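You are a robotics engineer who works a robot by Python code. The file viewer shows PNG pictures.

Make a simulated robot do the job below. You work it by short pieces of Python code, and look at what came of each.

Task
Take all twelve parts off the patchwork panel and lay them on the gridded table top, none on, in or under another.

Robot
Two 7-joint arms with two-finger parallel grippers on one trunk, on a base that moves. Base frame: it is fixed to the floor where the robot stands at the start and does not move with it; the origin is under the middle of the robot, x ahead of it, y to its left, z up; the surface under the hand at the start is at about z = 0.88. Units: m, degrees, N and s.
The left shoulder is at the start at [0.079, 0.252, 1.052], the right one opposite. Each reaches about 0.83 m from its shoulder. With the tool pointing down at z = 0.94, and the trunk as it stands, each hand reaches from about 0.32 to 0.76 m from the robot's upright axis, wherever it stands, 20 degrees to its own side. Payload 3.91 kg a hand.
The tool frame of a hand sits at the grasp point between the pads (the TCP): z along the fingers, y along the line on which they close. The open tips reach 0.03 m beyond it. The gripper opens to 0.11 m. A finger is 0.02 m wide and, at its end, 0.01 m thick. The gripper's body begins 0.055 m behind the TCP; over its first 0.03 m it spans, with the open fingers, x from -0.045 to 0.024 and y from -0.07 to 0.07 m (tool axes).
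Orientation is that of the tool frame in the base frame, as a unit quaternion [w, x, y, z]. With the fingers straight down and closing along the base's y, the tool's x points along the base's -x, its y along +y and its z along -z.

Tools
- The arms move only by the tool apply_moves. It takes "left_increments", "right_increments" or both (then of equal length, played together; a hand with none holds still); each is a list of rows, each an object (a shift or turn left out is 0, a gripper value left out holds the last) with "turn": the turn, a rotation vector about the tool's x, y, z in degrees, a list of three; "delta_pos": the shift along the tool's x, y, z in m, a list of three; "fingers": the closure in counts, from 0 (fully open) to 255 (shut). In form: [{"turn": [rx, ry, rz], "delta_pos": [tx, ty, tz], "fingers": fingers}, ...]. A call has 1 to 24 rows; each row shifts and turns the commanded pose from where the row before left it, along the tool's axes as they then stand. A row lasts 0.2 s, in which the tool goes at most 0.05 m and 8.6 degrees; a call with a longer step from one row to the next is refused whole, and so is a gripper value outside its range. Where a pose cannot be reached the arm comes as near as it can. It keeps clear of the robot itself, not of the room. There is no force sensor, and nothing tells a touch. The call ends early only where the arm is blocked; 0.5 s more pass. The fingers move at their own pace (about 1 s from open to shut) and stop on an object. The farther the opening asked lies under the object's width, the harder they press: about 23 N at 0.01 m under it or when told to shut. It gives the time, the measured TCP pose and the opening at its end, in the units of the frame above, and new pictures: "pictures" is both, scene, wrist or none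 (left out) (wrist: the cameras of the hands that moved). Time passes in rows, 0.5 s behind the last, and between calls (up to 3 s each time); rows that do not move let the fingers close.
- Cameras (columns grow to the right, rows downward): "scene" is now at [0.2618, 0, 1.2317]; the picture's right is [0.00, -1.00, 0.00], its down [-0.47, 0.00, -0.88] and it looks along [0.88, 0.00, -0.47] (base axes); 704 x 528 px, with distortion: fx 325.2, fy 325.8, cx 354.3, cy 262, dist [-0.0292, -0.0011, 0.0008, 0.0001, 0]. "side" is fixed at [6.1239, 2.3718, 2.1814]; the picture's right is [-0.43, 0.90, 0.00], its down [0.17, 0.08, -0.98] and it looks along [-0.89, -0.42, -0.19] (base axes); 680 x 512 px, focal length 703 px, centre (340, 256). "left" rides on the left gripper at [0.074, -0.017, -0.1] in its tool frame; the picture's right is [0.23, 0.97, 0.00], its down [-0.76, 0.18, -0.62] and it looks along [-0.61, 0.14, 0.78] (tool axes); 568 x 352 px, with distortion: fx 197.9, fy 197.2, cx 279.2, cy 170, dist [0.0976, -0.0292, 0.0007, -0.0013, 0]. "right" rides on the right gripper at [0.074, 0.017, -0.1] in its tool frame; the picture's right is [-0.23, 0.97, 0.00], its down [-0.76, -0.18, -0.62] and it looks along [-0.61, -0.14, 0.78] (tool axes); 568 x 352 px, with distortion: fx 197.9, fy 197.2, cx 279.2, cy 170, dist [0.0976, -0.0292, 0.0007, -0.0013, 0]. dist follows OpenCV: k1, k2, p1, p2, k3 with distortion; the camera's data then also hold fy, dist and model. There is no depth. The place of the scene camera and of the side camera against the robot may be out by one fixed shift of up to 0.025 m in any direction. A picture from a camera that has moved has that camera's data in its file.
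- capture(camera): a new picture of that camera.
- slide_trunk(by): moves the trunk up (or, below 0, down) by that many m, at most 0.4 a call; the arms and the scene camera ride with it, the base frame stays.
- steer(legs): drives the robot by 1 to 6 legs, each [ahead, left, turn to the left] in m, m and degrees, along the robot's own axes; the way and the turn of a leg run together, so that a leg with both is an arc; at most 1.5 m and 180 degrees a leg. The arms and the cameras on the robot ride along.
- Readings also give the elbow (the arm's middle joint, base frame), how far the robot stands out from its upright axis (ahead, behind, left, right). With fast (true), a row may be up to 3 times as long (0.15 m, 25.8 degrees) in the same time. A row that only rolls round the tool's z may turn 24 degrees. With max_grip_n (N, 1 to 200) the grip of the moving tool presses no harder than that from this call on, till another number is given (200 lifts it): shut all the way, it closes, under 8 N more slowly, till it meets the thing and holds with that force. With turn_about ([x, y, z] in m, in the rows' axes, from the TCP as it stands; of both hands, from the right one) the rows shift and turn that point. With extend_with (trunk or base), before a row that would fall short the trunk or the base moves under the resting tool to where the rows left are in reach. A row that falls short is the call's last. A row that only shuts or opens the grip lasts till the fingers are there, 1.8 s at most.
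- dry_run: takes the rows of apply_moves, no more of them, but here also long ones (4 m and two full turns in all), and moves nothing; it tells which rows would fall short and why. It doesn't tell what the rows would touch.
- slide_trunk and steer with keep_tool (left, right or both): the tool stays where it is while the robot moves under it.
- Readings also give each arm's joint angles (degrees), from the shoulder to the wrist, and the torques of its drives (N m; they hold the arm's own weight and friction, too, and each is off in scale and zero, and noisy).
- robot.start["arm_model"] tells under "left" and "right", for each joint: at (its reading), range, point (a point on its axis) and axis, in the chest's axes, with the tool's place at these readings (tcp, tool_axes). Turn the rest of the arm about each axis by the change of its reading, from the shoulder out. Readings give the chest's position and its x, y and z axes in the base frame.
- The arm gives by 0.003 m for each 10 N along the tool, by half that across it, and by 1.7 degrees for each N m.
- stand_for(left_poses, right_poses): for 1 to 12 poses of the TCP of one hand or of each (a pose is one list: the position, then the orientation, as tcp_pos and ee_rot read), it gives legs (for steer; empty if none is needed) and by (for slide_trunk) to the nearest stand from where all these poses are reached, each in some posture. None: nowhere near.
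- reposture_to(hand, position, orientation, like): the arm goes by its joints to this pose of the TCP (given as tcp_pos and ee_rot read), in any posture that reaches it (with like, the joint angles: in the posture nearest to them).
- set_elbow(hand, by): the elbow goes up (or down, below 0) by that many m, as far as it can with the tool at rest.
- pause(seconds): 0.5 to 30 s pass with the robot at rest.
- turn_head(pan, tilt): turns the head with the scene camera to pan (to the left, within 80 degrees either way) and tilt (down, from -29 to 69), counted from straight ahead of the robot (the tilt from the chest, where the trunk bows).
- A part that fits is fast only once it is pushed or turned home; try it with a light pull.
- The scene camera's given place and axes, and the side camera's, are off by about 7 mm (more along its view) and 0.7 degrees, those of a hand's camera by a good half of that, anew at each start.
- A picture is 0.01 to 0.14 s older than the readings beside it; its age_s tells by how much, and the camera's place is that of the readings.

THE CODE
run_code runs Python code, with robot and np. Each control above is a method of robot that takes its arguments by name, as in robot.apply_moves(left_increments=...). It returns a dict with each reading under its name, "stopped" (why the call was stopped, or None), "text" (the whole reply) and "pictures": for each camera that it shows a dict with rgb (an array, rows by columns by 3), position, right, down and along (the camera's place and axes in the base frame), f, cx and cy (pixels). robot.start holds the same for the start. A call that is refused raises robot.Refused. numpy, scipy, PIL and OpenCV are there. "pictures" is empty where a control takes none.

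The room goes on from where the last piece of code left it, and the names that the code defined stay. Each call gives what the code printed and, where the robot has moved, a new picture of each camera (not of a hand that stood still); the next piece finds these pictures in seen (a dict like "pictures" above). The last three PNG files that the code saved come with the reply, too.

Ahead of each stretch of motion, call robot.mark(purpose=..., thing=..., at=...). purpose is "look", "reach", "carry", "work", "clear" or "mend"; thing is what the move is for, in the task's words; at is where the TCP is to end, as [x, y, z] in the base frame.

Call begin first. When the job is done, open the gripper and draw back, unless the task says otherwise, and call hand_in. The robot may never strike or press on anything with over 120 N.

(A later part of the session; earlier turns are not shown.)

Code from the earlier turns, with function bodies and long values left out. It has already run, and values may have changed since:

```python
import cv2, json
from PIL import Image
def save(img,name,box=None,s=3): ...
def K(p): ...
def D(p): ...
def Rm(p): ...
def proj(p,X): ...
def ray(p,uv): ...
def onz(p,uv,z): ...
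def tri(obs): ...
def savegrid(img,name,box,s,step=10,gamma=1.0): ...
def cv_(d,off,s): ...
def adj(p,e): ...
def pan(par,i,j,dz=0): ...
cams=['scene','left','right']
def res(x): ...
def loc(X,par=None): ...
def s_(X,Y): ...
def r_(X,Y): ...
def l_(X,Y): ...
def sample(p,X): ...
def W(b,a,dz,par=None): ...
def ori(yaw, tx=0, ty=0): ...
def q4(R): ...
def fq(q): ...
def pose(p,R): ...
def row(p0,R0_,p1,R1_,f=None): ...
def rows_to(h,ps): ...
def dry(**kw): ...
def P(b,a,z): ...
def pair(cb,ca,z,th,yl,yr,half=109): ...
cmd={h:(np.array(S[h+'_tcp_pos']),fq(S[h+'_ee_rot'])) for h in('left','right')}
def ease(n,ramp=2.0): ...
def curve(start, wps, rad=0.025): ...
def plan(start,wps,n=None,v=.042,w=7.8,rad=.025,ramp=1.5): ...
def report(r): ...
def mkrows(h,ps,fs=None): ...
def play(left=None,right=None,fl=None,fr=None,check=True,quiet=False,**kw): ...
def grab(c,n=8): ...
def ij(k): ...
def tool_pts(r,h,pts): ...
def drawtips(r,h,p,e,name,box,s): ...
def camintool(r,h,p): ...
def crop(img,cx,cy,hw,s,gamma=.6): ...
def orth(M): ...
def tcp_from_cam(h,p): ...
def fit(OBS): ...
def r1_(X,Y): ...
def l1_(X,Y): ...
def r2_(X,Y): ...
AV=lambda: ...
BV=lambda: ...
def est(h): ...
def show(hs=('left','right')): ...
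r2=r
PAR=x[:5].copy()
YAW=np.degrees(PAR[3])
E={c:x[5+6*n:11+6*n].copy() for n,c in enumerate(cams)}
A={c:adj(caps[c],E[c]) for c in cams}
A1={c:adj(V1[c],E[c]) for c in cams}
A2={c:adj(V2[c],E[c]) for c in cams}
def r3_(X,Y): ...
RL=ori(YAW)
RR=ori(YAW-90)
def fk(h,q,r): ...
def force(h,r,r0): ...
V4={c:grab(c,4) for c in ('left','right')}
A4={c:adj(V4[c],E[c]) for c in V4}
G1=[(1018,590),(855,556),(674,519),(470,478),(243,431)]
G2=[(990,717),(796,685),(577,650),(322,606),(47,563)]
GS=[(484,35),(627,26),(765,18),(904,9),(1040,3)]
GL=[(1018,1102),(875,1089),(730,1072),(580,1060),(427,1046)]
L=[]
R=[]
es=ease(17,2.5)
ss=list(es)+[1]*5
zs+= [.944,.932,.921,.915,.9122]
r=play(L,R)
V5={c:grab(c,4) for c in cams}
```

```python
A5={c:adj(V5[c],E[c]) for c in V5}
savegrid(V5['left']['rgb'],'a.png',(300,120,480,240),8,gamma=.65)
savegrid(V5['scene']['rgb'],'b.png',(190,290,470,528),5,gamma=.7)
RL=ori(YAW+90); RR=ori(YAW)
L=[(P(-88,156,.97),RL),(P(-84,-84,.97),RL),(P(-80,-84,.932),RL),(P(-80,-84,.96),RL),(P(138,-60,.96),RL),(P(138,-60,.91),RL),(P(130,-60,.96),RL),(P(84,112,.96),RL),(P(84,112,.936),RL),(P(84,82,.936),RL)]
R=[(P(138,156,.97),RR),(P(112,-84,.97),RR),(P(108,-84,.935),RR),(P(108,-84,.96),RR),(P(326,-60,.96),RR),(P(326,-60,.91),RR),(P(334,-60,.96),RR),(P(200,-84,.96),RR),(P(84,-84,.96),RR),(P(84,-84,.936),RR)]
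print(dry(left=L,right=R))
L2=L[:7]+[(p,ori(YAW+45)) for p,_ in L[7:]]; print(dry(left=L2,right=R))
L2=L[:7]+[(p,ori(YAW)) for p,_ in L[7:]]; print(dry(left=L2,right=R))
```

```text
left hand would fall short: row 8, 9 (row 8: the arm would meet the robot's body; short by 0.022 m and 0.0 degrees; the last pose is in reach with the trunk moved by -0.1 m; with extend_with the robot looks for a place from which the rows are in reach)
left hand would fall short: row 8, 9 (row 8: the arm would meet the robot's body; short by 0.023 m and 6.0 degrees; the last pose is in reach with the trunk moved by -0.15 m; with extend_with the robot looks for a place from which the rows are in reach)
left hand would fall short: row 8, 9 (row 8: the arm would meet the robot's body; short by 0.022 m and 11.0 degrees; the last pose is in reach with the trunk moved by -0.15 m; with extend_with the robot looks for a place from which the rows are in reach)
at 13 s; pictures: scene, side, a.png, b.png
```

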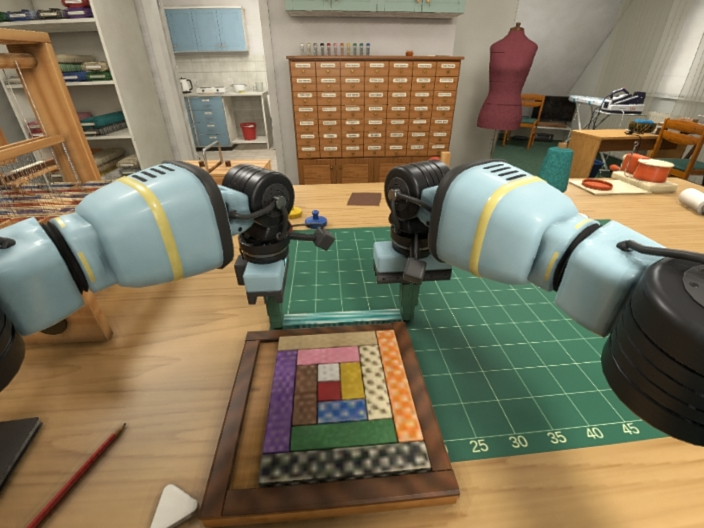

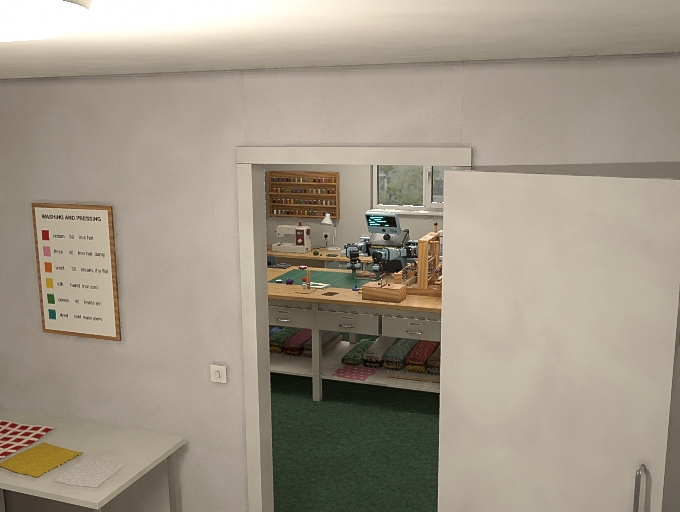

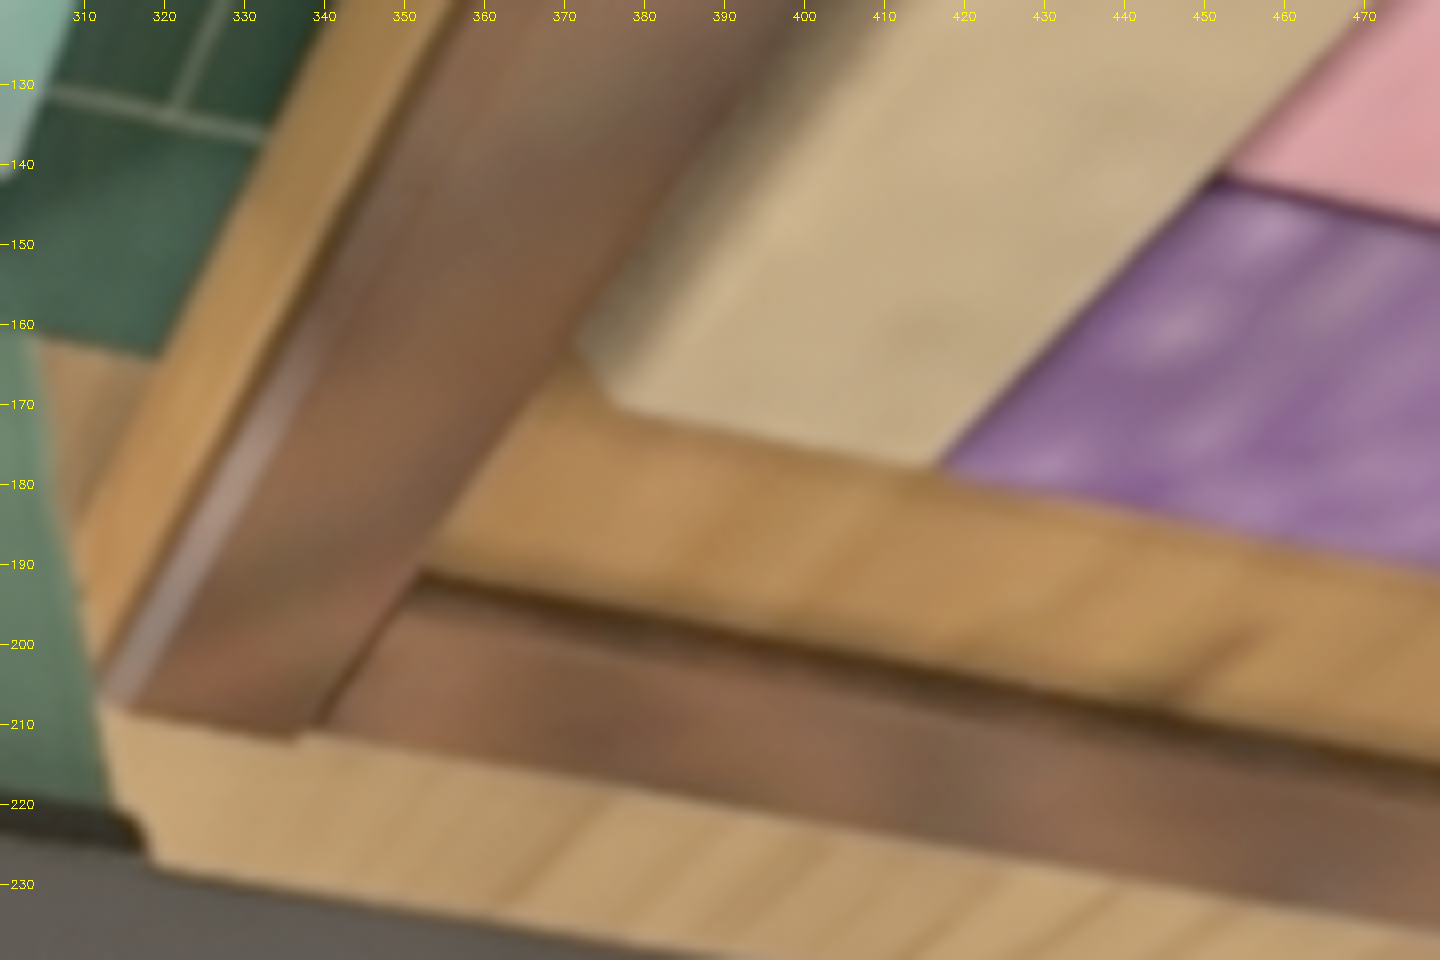

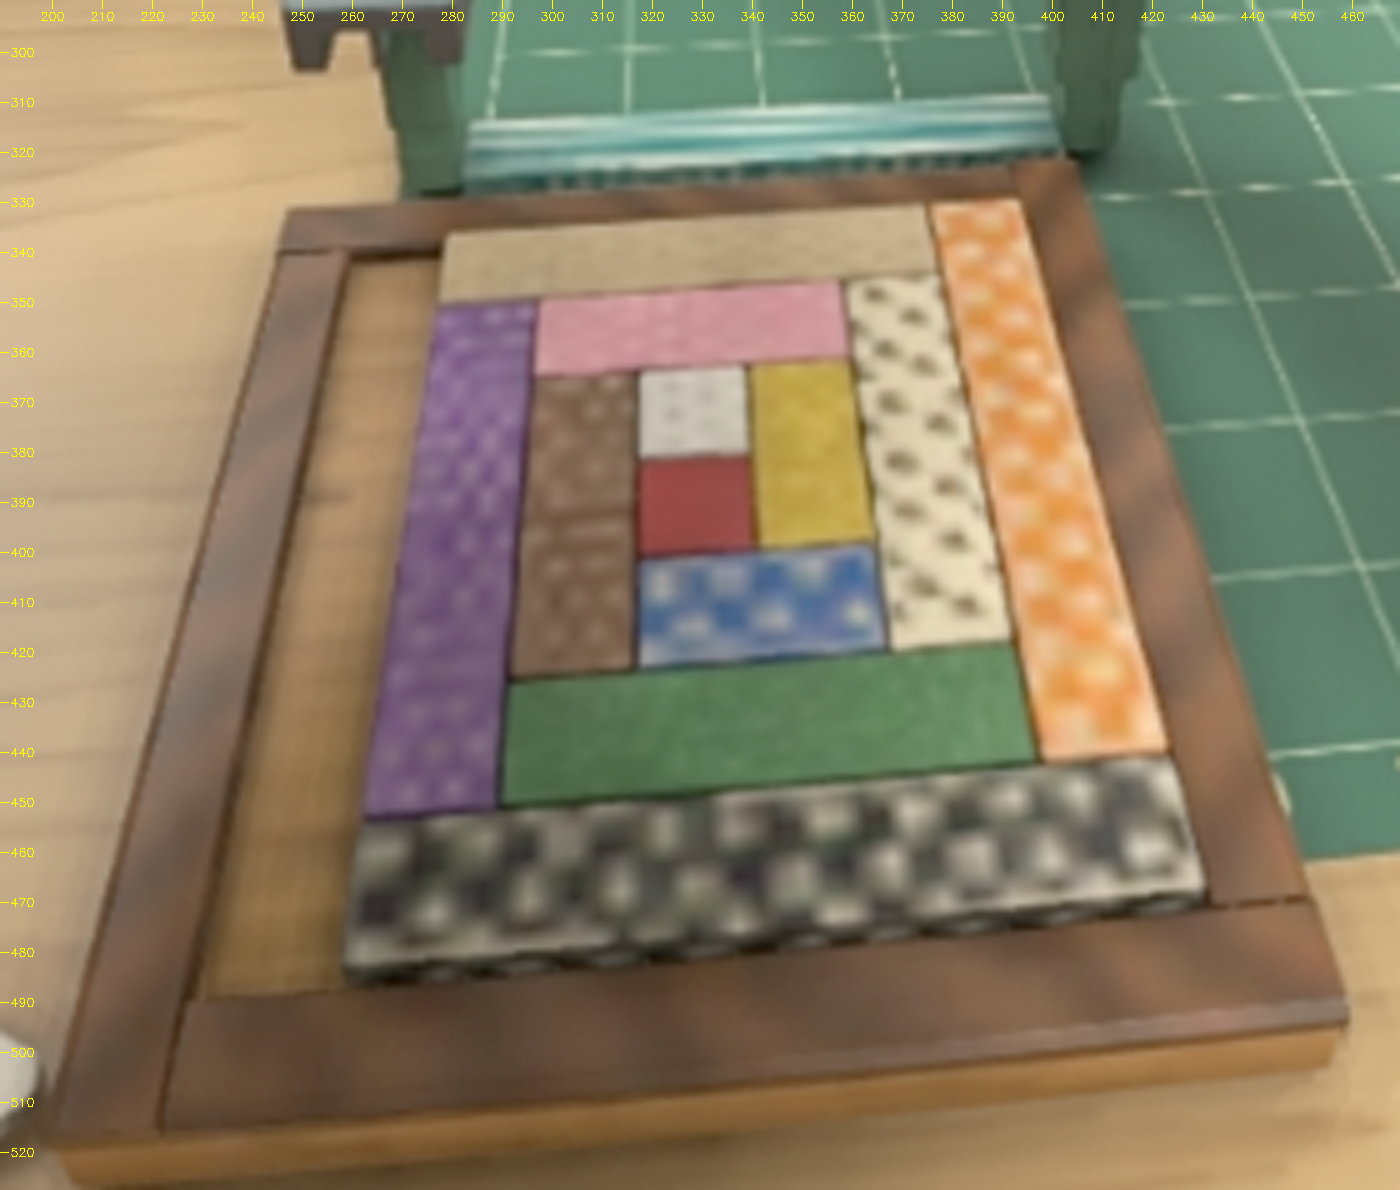

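```python
def l5(X,Y): return np.array([300,120])+np.array([X,Y])/8-.5
def onplane(p,uv,k,val):
    n=BV() if k==0 else AV(); d=ray(p,[uv])[0]; o=p['position']; c=PAR[:3]
    t=(val/1000-(o-c)@n)/(d@n); return loc(o+t*d)
q=A5['left']
print('top junctions',[loc(onz(q,[l5(*v)],PAR[2])[0]) for v in[(612,408),(935,470),(1215,178)]])
print('tan side bottom (rim edge)',onplane(q,l5(572,350),1,98.6),onplane(q,l5(422,570),1,98.6),'tan top',onplane(q,l5(612,408),1,97.5))
print('left rim inner face bottom/top',onplane(q,l5(800,640),0,-98.6),onplane(q,l5(790,678),0,-98.6))
RL=ori(YAW+90); RR=ori(YAW)
L=[(P(-88,156,.97),RL),(P(-84,-84,.97),RL),(P(-80,-84,.932),RL),(P(-80,-84,.96),RL),(P(138,-60,.96),RL),(P(138,-60,.91),RL),(P(130,-60,.96),RL),(P(84,-86,.96),RL),(P(84,-77,.932),RL),(P(84,-77,.96),RL),(P(160,-35,.96),RL),(P(160,-35,.91),RL)]
R=[(P(138,156,.97),RR),(P(112,-84,.97),RR),(P(104,-84,.935),RR),(P(104,-84,.96),RR),(P(320,-60,.96),RR),(P(320,-60,.91),RR),(P(334,-60,.96),RR),(P(84,112,.96),RR),(P(84,104,.935),RR),(P(84,104,.96),RR),(P(160,146,.96),RR),(P(160,146,.91),RR)]
L.insert(7,(P(110,-76,.96),RL)); R.insert(7,(P(280,112,.96),RR))
print(dry(left=L,right=R))
```

```text
top junctions [array([-69.5,  96. ,   0. ]), array([-69.3,  68.8,   0. ]), array([-42. ,  68.7,   0. ])]
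tan side bottom (rim edge) [-67.8  98.6  -4.4] [-92.9  98.6  -4.2] tan top [-68.3  97.5   1.9]
left rim inner face bottom/top [-98.6  54.5 -11.2] [-98.6  58.6  -5.5]
left hand would fall short: row 12, 13 (row 12: the arm would meet the other arm; short by 0.012 m and 0.0 degrees; the last pose is in reach with the trunk moved by 0.05 m; with extend_with the robot looks for a place from which the rows are in reach)
at 13 s; pictures: scene, side
```

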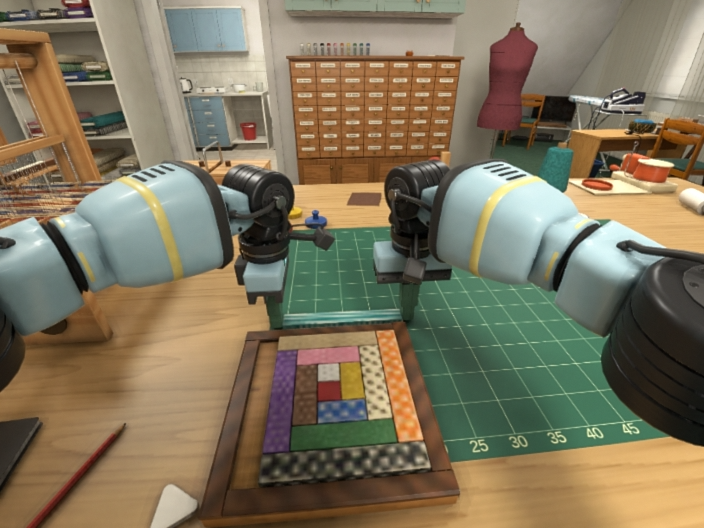

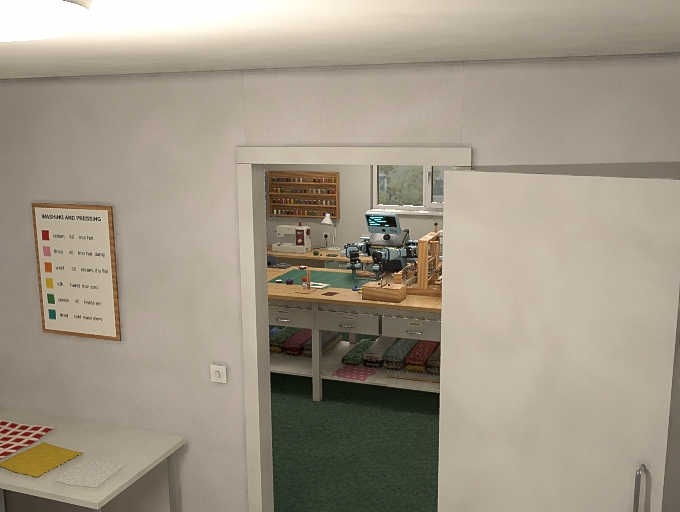

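```python
def pairx(lp,th,half,z,yl,yr,dzl=0):
    # lp: left TCP (b,a); th: direction from right to left hand, deg CCW from +a
    d=np.array([-np.sin(np.radians(th)),np.cos(np.radians(th))]); rp=np.array(lp)-2*half*d
    return (P(lp[0],lp[1],z+dzl),ori(YAW+yl)),(P(rp[0],rp[1],z),ori(YAW+yr))
L=L[:11];R=R[:11]
for s,z in[(.3,.96),(.6,.96),(1,.96),(1,.91)]:
    l,r_2=pairx(np.array([84,-77])*(1-s)+np.array([138,-14])*s,180-90*s,90,z,90-90*s,-90*s); L.append(l);R.append(r_2)
print(dry(left=L,right=R))
robot.mark(purpose="clear",thing="teal strip",at=[float(v) for v in P(138,156,.96)])
L=plan(cmd['left'],[(P(-87,156,.9122),RL),(P(-88,156,.965),RL)],n=5,rad=.005)
R=plan(cmd['right'],[(P(139,156,.9122),RR),(P(140,156,.965),RR)],n=5,rad=.005)
L[0]=(P(-83,156,.9115),RL);R[0]=(P(135,156,.9115),RR);L[1]=(P(-88,156,.915),RL);R[1]=(P(140,156,.915),RR)
L=L[:2]+plan(L[1],[(P(-88,156,.975),RL),(P(-84,-83.8,.975),RL),(P(-84,-83.8,.952),RL)],rad=.03,ramp=1)
R=R[:2]+plan(R[1],[(P(140,156,.975),RR),(P(112,-83.8,.975),RR),(P(112,-83.8,.952),RR)],n=len(L)-2,rad=.03,ramp=1)
print(len(L)); 
for l,r_2 in zip(L,R): print(loc(l[0]),loc(r_2[0]))
```

```text
every row is in reach
11
[-83.  156.    2.7] [135.  156.    2.7]
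[-88.  156.    6.2] [140.  156.    6.2]
[-88.  156.   22.2] [140.  156.   22.3]
[-87.9 148.   59.1] [139.  147.8  59.3]
[-87.2 110.6  66.2] [134.7 110.5  66.2]
[-86.6  71.7  66.2] [130.1  71.5  66.2]
[-85.9  32.7  66.2] [125.6  32.6  66.2]
[-85.3  -6.3  66.2] [121.   -6.3  66.2]
[-84.6 -45.3  66.2] [116.5 -45.2  66.2]
[-84.  -82.5  59. ] [112.2 -82.5  59. ]
[-84.  -83.8  43.2] [112.  -83.8  43.2]
at 13 s; pictures: scene, side
```

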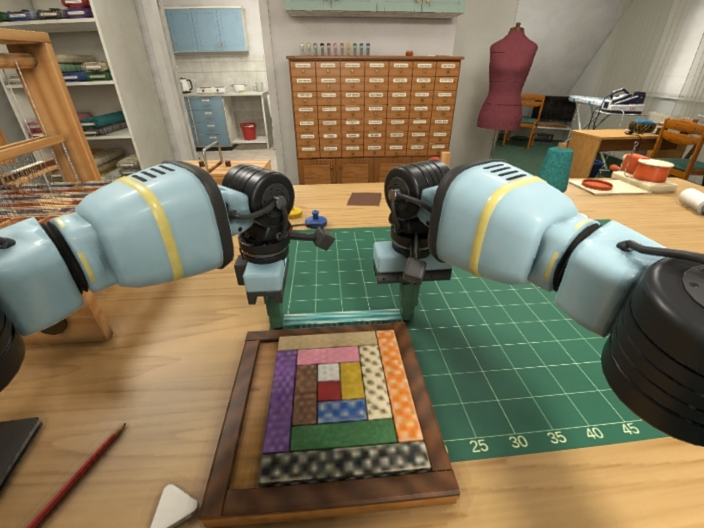

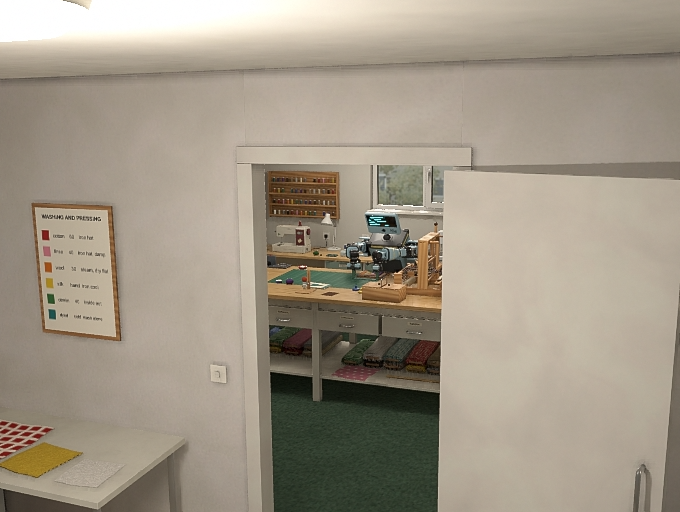

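```python
play(L[:3],R[:3],quiet=True) if False else None
L=L[:-2]+[(P(-84,-78,.970),RL),(P(-84,-83.8,.955),RL),(P(-84,-83.8,.946),RL)]
R=R[:-2]+[(P(112.5,-78,.970),RR),(P(112,-83.8,.955),RR),(P(112,-83.8,.946),RR)]
robot.mark(purpose="reach",thing="black checked strip",at=[float(v) for v in P(107,-83.8,.936)])
r=play(L,R); show(); r6=r
V6={c:grab(c,4) for c in cams}
def overlay(h,p,name=None,s=2.2,extra=None,box=None):
    q=adj(p,E[h]); x0,y0,x1,y1=box or (0,0,p['rgb'].shape[1],p['rgb'].shape[0])
    im=cv2.resize((255*(p['rgb'][y0:y1,x0:x1]/255.)**.8).astype(np.uint8),None,fx=s,fy=s,interpolation=cv2.INTER_CUBIC).copy()
    pts=[pan(PAR,i,j) for i in range(8) for j in range(8)] if extra is None else extra
    pts=np.array(pts); c=(pts-q['position'])@Rm(q).T; ok=(c[:,2]>.02)&(np.hypot(c[:,0],c[:,1])/np.maximum(c[:,2],1e-3)<1.6)
    for u in (proj(q,pts[ok])-[x0,y0]+.5)*s: cv2.circle(im,tuple(int(round(v)) for v in u),2,(255,0,0),-1)
    if name: Image.fromarray(im).save(name)
    return im
overlay('left',V6['left'],'a.png');overlay('right',V6['right'],'b.png');
```

```text
left b,a= [-82.6 -84.3] z=0.9443 err(b,a,z)mm [ 1.4 -0.5 -1.7] rot [ 0.16  0.01 -0.12] w 0.0 
   q [140.6, 31.9, -94.8, 116.8, -74.5, 87.6, -1.0] tau [14.41, 0.58, 6.86, -0.9, 0.12, 0.07, 0.15]
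right b,a= [111.2 -86.4] z=0.9468 err(b,a,z)mm [-0.8 -2.6  0.8] rot [-0.01  0.11 -0.18] w 0.0 
   q [139.7, 30.2, -94.2, 112.8, -74.8, 88.5, -103.3] tau [15.23, 0.24, 10.91, -3.63, 0.0, -0.05, 0.05]
stopped None t 16.0 chest [0.0599, 0.0011, 1.0631] base [0.0038, -0.0006, -0.2]
TEXT: ["left joints allow a turn about the tool's z of: [170.0, -180.0]", "right joints allow a turn about the tool's z of: [290.0, -70.0]"]
 cam-TCP left [-84.2 -85.6] z=0.9457 err [-0.2 -1.8 -0.3] rot [ 0.26  0.05 -0.09]
 cam-TCP right [112.4 -84. ] z=0.9474 err [ 0.4 -0.2  1.4] rot [-0.1   0.09 -0.1 ]
at 16 s; pictures: scene, right, left, side, a.png, b.png
```

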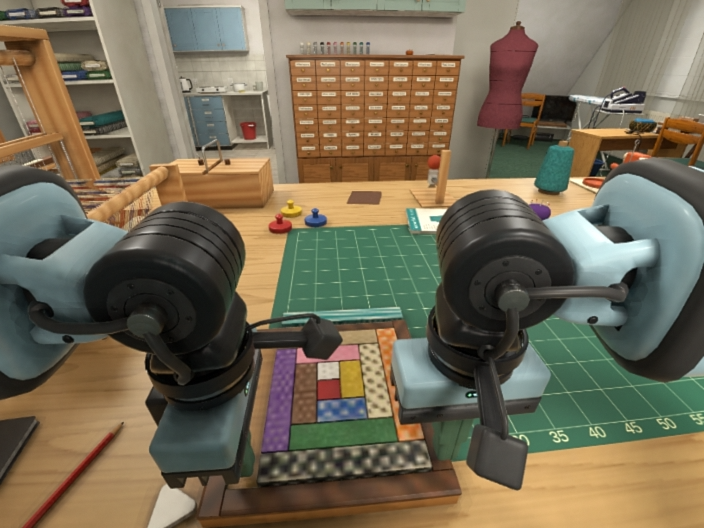

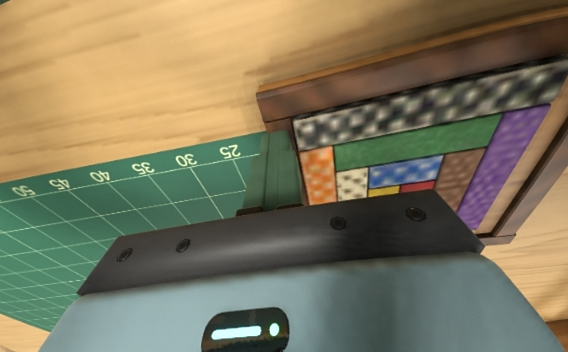

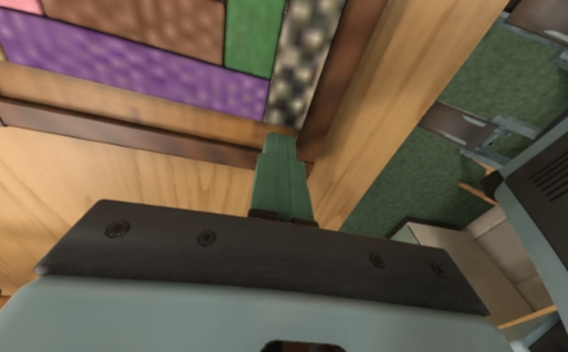

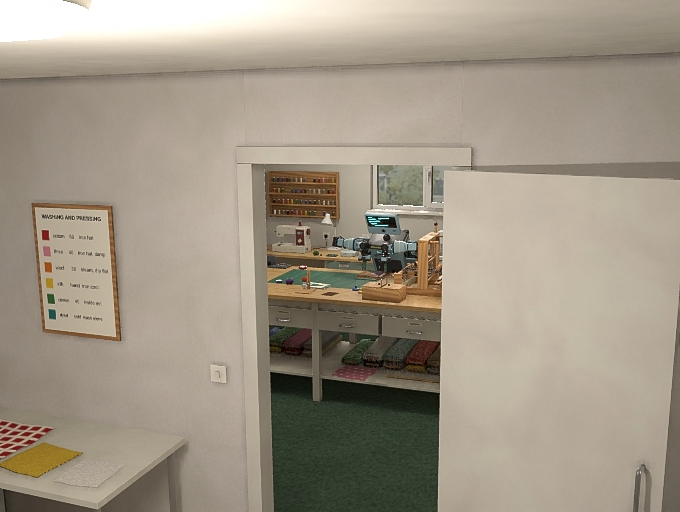

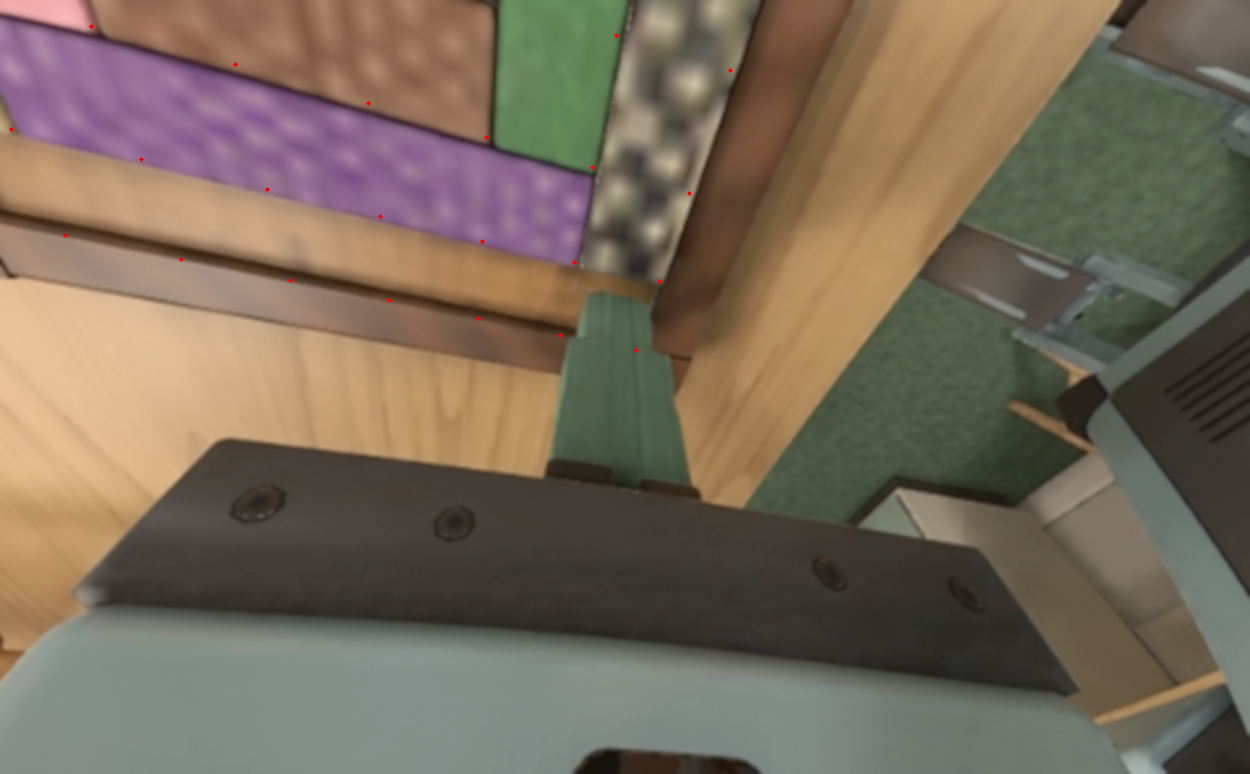

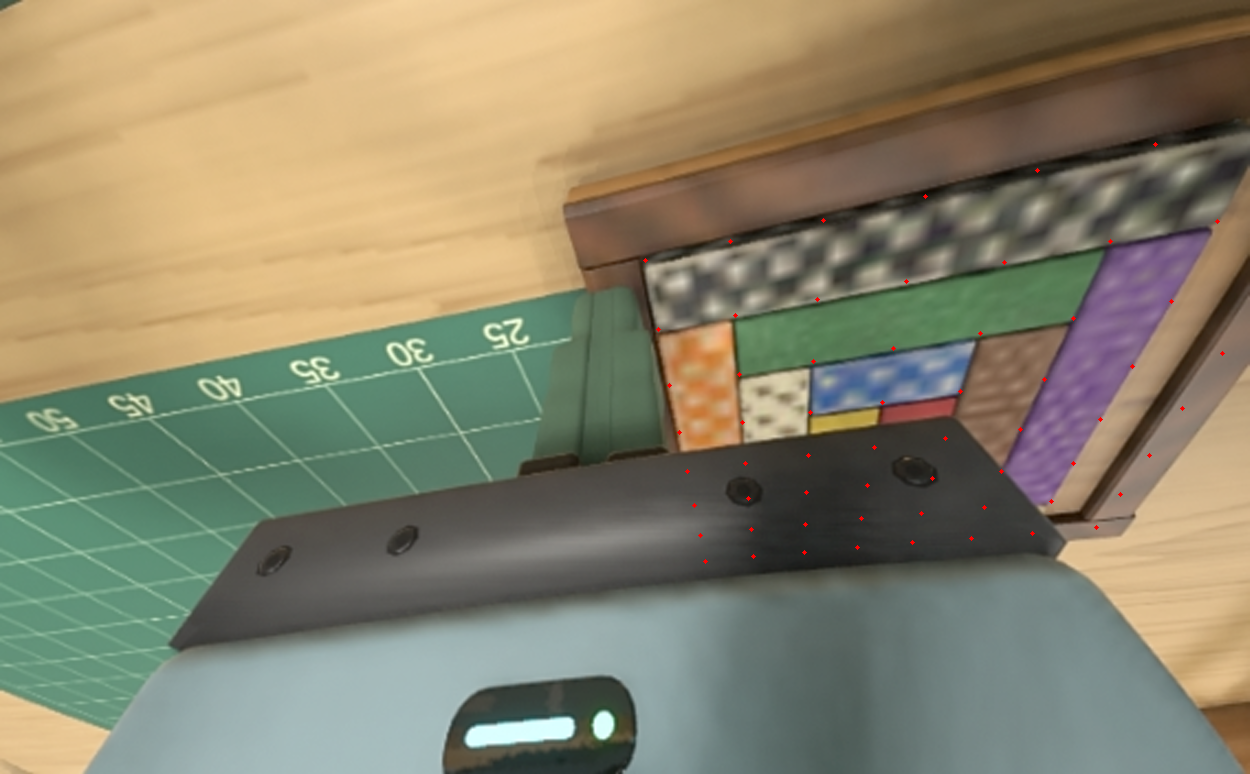

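```python
al,ar=-83.6,-83.2
L=[(P(b,al,z),RL) for b,z in[(-84.5,.938),(-83,.9345),(-79.5,.9345),(-76.5,.9345),(-76.2,.936),(-76.2,.943),(-76.2,.952),(-76.2,.958)]]
R=[(P(b,ar,z),RR) for b,z in[(111.5,.938),(110,.935),(106.5,.935),(103.2,.935),(102.8,.9365),(102.8,.9435),(102.8,.9525),(102.8,.9585)]]
r=play(L,R); show()
Fl,Fr=force('left',r,r6)[0],force('right',r,r6)[0]; print(Fl,Fr)
if Fl[0]<-4 and Fr[0]>4:
    robot.mark(purpose="carry",thing="black checked strip",at=[float(v) for v in P(320,-61,.914)])
    dl=cmd['right'][0]-cmd['left'][0]
    L=plan(cmd['left'],[(P(141,-62,.962),RL),(P(141,-62,.922),RL)],v=.036,rad=.022)+[(P(141,-62,.9145),RL),(P(141,-62,.912),RL)]
    R=[(p+dl,RR) for p,_ in L]
    r=play(L,R); show(); print(force('left',r,r6)[0],force('right',r,r6)[0])
```

```text
left b,a= [-80.9 -82.2] z=0.9538 err(b,a,z)mm [-4.7  1.4 -4.2] rot [0.96 0.21 0.04] w 0.0 
   q [141.3, 30.9, -93.7, 115.5, -73.2, 89.6, -0.9] tau [15.04, -3.28, 8.86, -1.51, 0.16, -2.51, 0.14]
right b,a= [105.9 -84.8] z=0.9564 err(b,a,z)mm [ 3.1 -1.6 -2.1] rot [-0.81  0.08 -0.18] w 0.0 
   q [141.2, 28.4, -94.1, 111.2, -73.4, 89.5, -102.9] tau [15.93, -3.17, 14.79, -3.32, 0.85, -3.36, -0.01]
stopped None t 18.1 chest [0.0619, 0.0007, 1.0614] base [0.0038, -0.0006, -0.2]
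TEXT: ["left joints allow a turn about the tool's z of: [170.0, -180.0]", "right joints allow a turn about the tool's z of: [290.0, -70.0]"]
 cam-TCP left [-80.4 -84.2] z=0.9558 err [-4.2 -0.6 -2.2] rot [0.99 0.21 0.03]
 cam-TCP right [105.3 -83.1] z=0.9573 err [ 2.5  0.1 -1.2] rot [-0.9   0.09 -0.11]
[-11.9  -0.1   0.1] [15.5  0.2 -2.7]
left b,a= [138.  -60.5] z=0.9132 err(b,a,z)mm [-3.   1.5  1.2] rot [ 0.66 -0.13  0.29] w 0.0 
   q [134.8, -7.4, -96.2, 75.9, -76.7, 86.3, -2.6] tau [12.54, -1.94, 6.42, 0.55, 0.49, -2.4, 0.23]
right b,a= [323.8 -64.4] z=0.9152 err(b,a,z)mm [ 3.8 -2.8  2.7] rot [-0.68 -0.26 -0.41] w 0.0 
   q [135.3, 59.4, -96.5, 111.5, -83.1, 92.2, -132.9] tau [8.93, -4.86, 8.79, 1.6, 2.18, -2.96, -0.03]
stopped None t 20.5 chest [0.061, -0.0002, 1.065] base [0.0038, -0.0006, -0.2]
TEXT: ["left joints allow a turn about the tool's z of: [170.0, -130.0]", "right joints allow a turn about the tool's z of: [300.0, -40.0]"]
 cam-TCP left [139.3 -62.7] z=0.9123 err [-1.7 -0.7  0.3] rot [ 0.79 -0.07  0.02]
 cam-TCP right [322.4 -62.4] z=0.9163 err [ 2.4 -0.8  3.8] rot [-0.76 -0.15 -0.39]
[-10.9   0.9   7.7] [16.6 -1.6 14.6]
at 21 s; pictures: scene, right, left, side
```

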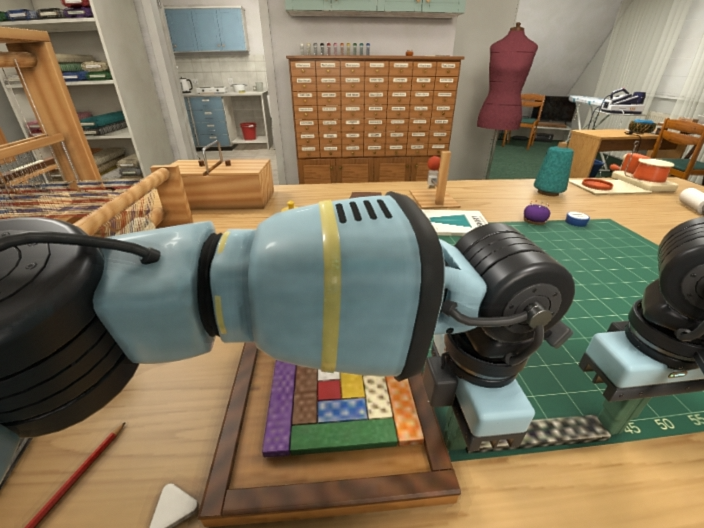

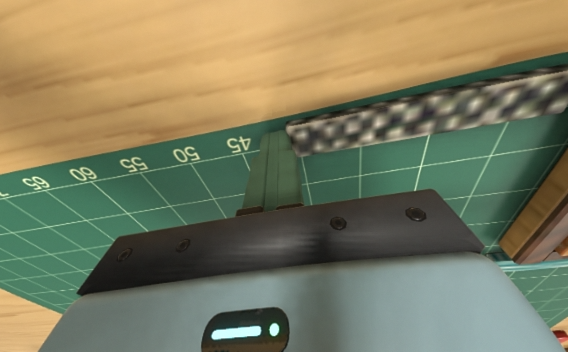

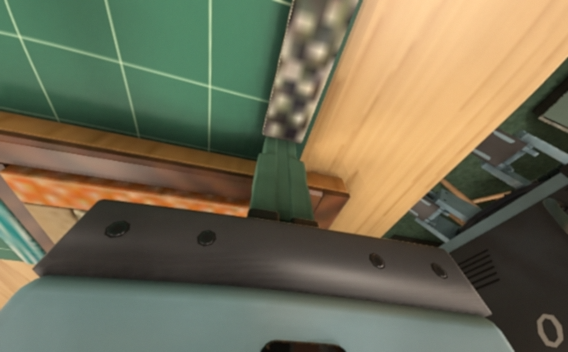

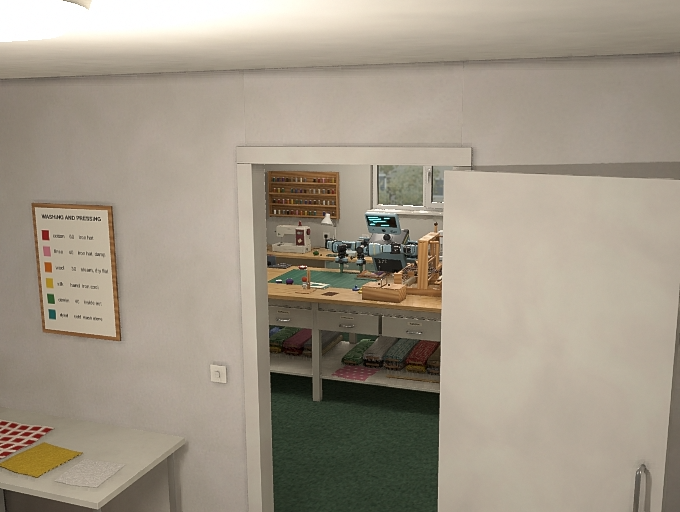

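```python
robot.mark(purpose="reach",thing="orange strip",at=[float(v) for v in P(84,107,.936)])
L=[(P(137.5,-62,.9125),RL),(P(135.5,-62,.917),RL)]; R=[(P(326,-61.6,.914),RR),(P(331,-61.6,.919),RR)]
R+=plan(R[-1],[(P(331,-61.6,.972),RR),(P(230,112,.975),RR),(P(84,112,.972),RR),(P(84,112,.955),RR)],rad=.05,ramp=1,v=.044)+[(P(84,112,.946),RR)]
L+=plan(L[-1],[(P(135.5,-62,.968),RL),(P(84,-84,.968),RL),(P(84,-84,.946),RL)],n=len(R)-2,rad=.02,ramp=1)
for l,r_2 in zip(L,R): print(loc(l[0]),loc(r_2[0]))
r=play(L,R); show(); r7=r
V7={c:grab(c,4) for c in cams}
overlay('left',V7['left'],'a.png');overlay('right',V7['right'],'b.png');
```

```text
[137.5 -62.    3.7] [326.  -61.6   5.2]
[135.5 -62.    8.2] [331.  -61.6  10.2]
[135.5 -62.   12.6] [331.  -61.6  26.5]
[135.5 -62.   23.3] [322.7 -47.3  58.6]
[135.5 -62.   34. ] [303.  -13.5  64. ]
[135.1 -62.2  44.7] [283.1  20.7  64.6]
[130.9 -64.   54.2] [263.2  54.9  65.2]
[122.1 -67.7  58.7] [241.   87.6  65.7]
[112.3 -71.9  59.2] [207.7 108.1  65.6]
[102.4 -76.1  59.2] [168.4 112.   64.9]
[ 92.6 -80.3  58.1] [128.8 112.   64.1]
[ 84.8 -83.7  52.2] [ 89.6 112.   59.5]
[ 84.  -84.   41.6] [ 84.  112.   46.2]
[ 84.  -84.   37.2] [ 84.  112.   37.2]
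left b,a= [ 84.  -83.6] z=0.9425 err(b,a,z)mm [-0.   0.4 -3.5] rot [ 0.08  0.08 -0.12] w 0.0 
   q [138.6, 3.1, -94.1, 91.9, -74.2, 86.6, 2.9] tau [15.6, 2.07, 6.94, -1.05, 0.05, 0.05, 0.16]
right b,a= [ 83.3 111. ] z=0.9462 err(b,a,z)mm [-0.7 -1.   0.2] rot [-0.12  0.11 -0.18] w 0.0 
   q [133.3, 5.7, -94.9, 53.9, -79.2, 93.3, -137.0] tau [20.71, 1.73, 8.99, -2.38, 0.02, -0.05, 0.06]
stopped None t 23.7 chest [0.0606, 0.0014, 1.0653] base [0.0038, -0.0006, -0.2]
TEXT: ["left joints allow a turn about the tool's z of: [170.0, -190.0]", "right joints allow a turn about the tool's z of: [320.0, -30.0]"]
 cam-TCP left [ 84.2 -84.5] z=0.9429 err [ 0.2 -0.5 -3.1] rot [ 0.12  0.05 -0.17]
 cam-TCP right [ 83.9 111.5] z=0.9463 err [-0.1 -0.5  0.3] rot [-0.09  0.07 -0.03]
at 24 s; pictures: scene, right, left, side, a.png, b.png
```

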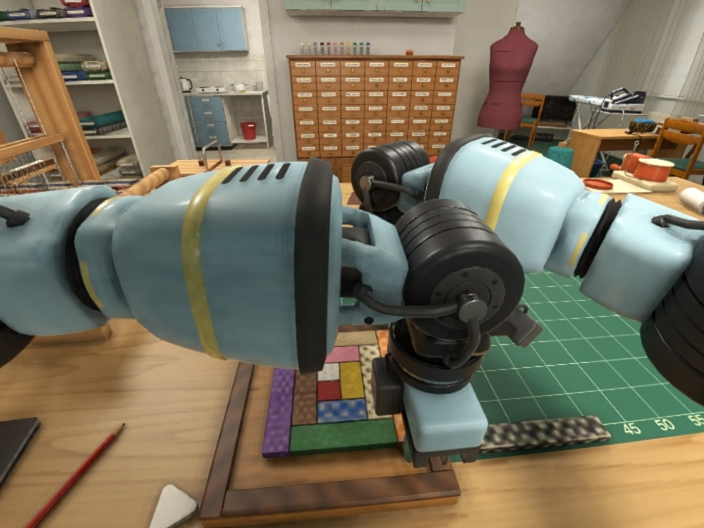

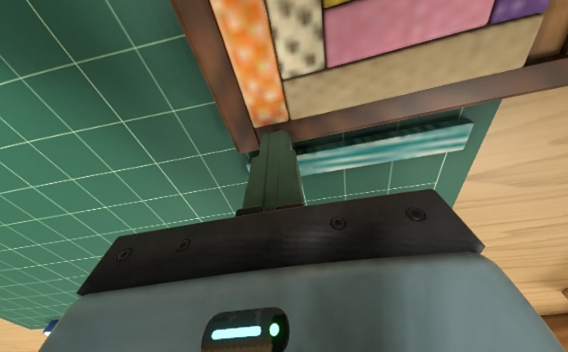

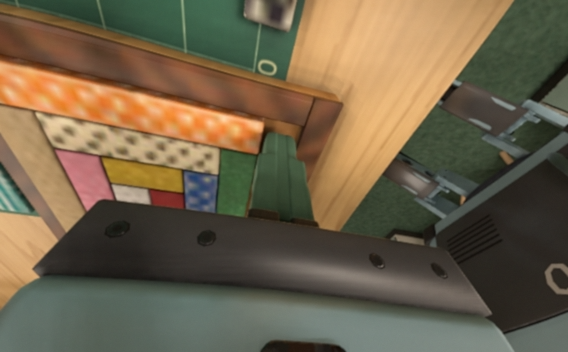

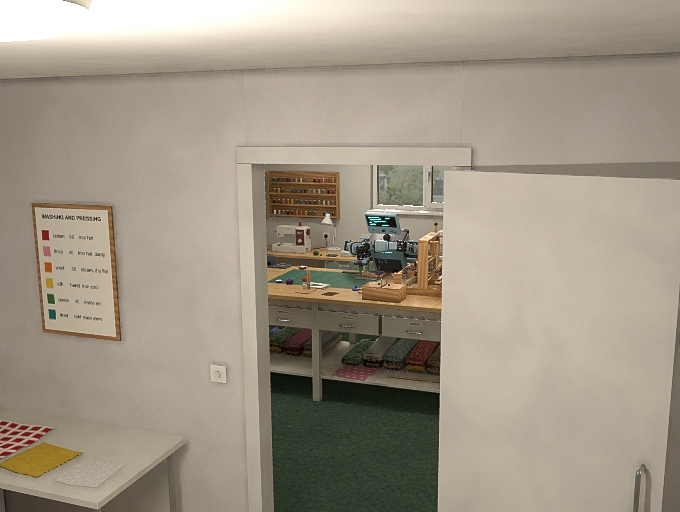

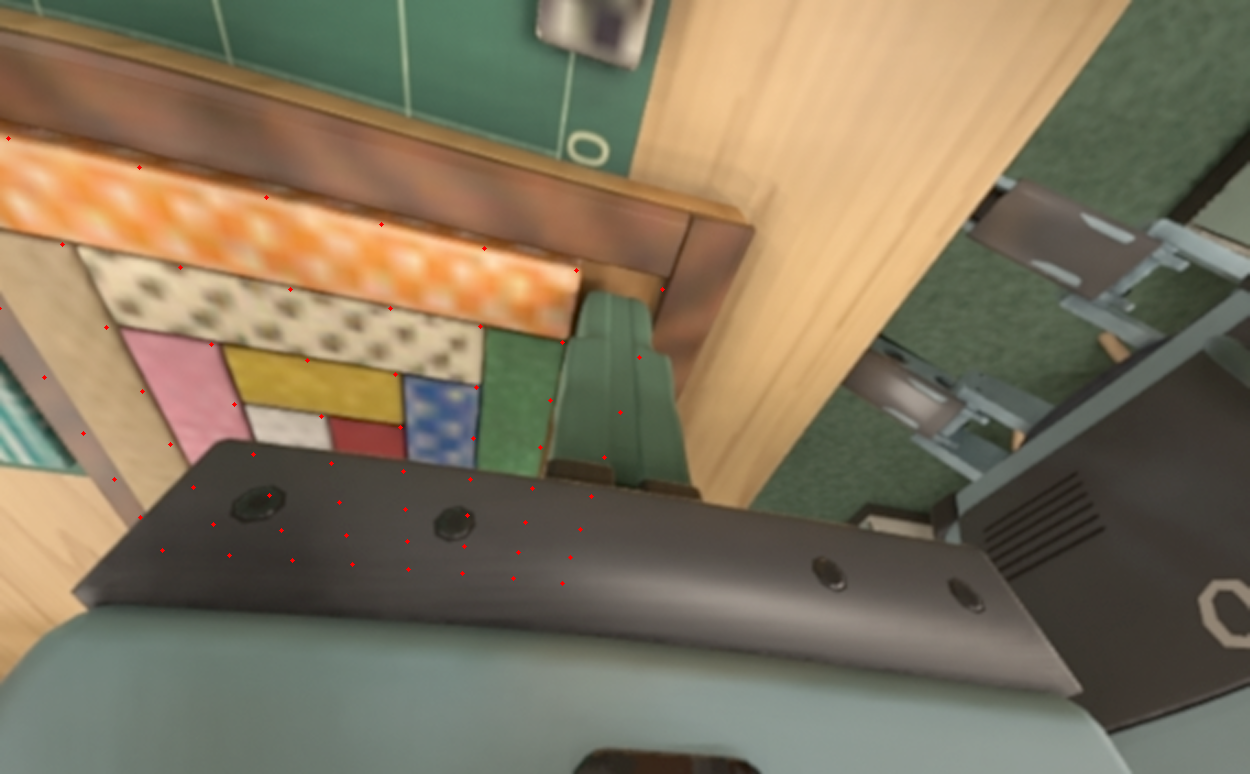

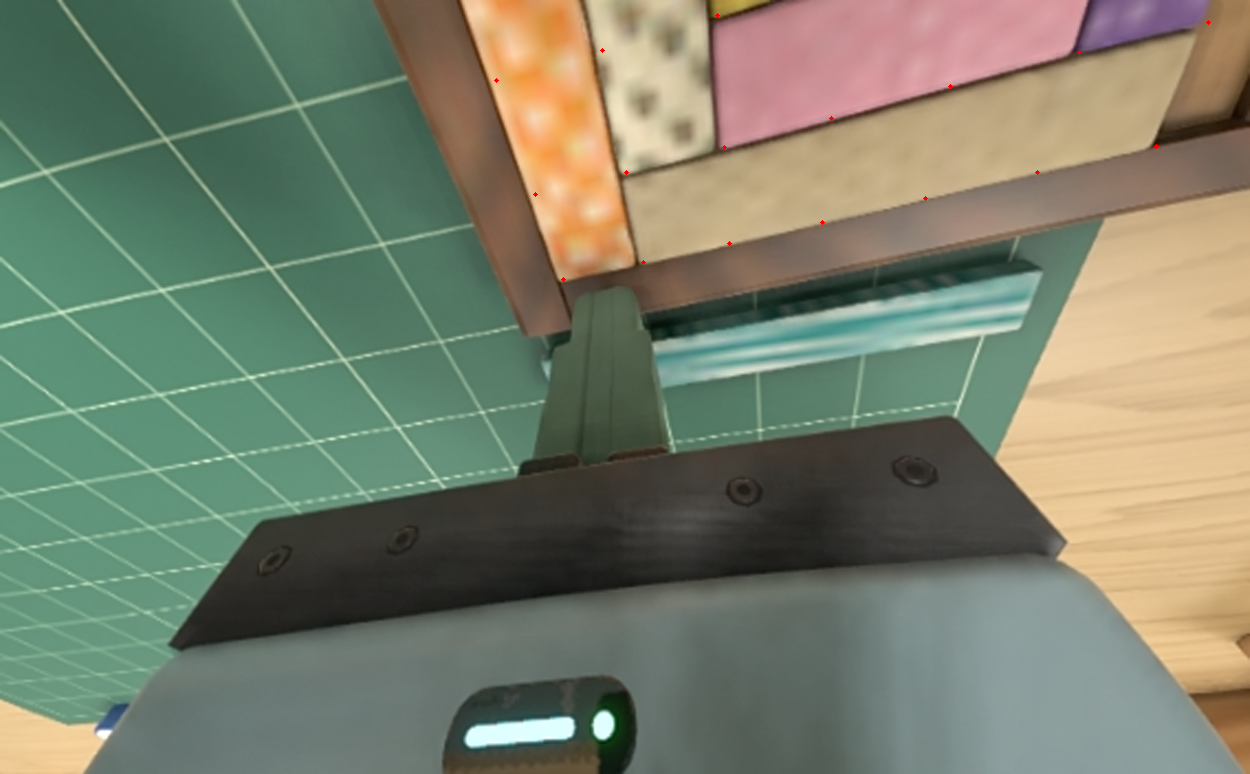

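```python
L=[(P(84.6,a,z),RL) for a,z in[(-84,.940),(-83,.937),(-79.5,.937),(-76.7,.937),(-76.3,.9385),(-76.3,.945),(-76.3,.954),(-76.3,.960)]]
R=[(P(85,a,z),RR) for a,z in[(111.5,.938),(110,.9355),(106.5,.9355),(103.5,.9355),(103.0,.937),(103,.9435),(103,.9525),(103,.9585)]]
r=play(L,R); show()
Fl,Fr=force('left',r,r7)[0],force('right',r,r7)[0]; print(Fl,Fr)
if Fl[1]<-4 and Fr[1]>4:
    robot.mark(purpose="carry",thing="orange strip",at=[float(v) for v in P(320,-12,.915)])
    L=[];R=[]; es=ease(14,2); ss=list(es)+[1]*4; zs=[.960]*12+[.957,.950,.938,.926,.918,.9145]
    for s,z in zip(ss,zs):
        l,r_2=pairx(np.array([84.8,-76.3])*(1-s)+np.array([141,-12])*s,180-90*s,89.65,z,90-90*s,-90*s,dzl=.0005); L.append(l);R.append(r_2)
    r=play(L,R); show(); print(force('left',r,r7)[0],force('right',r,r7)[0])
```

```text
left b,a= [ 85.1 -80.2] z=0.9580 err(b,a,z)mm [ 0.5 -3.9 -2. ] rot [ 0.21  0.74 -0.28] w 0.0 
   q [139.3, 2.8, -92.7, 89.9, -72.6, 88.4, 1.3] tau [17.79, 6.27, 6.2, -3.37, -1.81, 0.19, 0.18]
right b,a= [ 85.9 104.2] z=0.9578 err(b,a,z)mm [ 0.9  1.2 -0.7] rot [ 0.03 -0.69 -0.3 ] w 0.0 
   q [134.4, 7.4, -94.2, 56.8, -79.2, 93.7, -135.6] tau [19.63, -0.67, 9.45, 0.38, 2.04, 2.07, -0.03]
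stopped None t 25.7 chest [0.0606, 0.0011, 1.0653] base [0.0038, -0.0006, -0.2]
TEXT: ["left joints allow a turn about the tool's z of: [170.0, -190.0]", "right joints allow a turn about the tool's z of: [320.0, -30.0]"]
 cam-TCP left [ 84.4 -82.1] z=0.9594 err [-0.2 -5.8 -0.6] rot [ 0.23  0.78 -0.45]
 cam-TCP right [ 87.4 105.9] z=0.9588 err [2.4 2.9 0.3] rot [ 0.02 -0.57 -0.14]
[ 0.6 -8.7 -1.8] [ 0.  13.5 -1.2]
left b,a= [138.6 -11.3] z=0.9141 err(b,a,z)mm [-2.4  0.7 -0.9] rot [ 0.69 -0.08  0.16] w 0.0 
   q [130.5, -9.0, -91.0, 64.0, -82.5, 92.0, -101.6] tau [17.26, -0.98, 7.14, 0.85, 0.35, -1.51, 0.26]
right b,a= [323.  -15.9] z=0.9160 err(b,a,z)mm [ 2.7 -3.9  1.5] rot [-0.56 -0.27 -0.12] w 0.0 
   q [141.0, 52.2, -105.0, 100.1, -79.8, 87.7, -48.8] tau [14.46, -4.82, 11.66, 0.64, 1.77, -1.42, 0.01]
stopped None t 29.8 chest [0.061, 0.0007, 1.0626] base [0.0038, -0.0006, -0.2]
TEXT: ["left joints allow a turn about the tool's z of: [70.0, -230.0]", "right joints allow a turn about the tool's z of: [220.0, -120.0]"]
 cam-TCP left [137.6 -12.5] z=0.9150 err [-3.4 -0.5  0. ] rot [ 0.75 -0.01  0.01]
 cam-TCP right [322.8 -15. ] z=0.9161 err [ 2.5 -3.   1.6] rot [-0.44 -0.2  -0.19]
[-7.2  0.1  0.6] [11.1  0.4  4.9]
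at 30 s; pictures: scene, right, left, side
```

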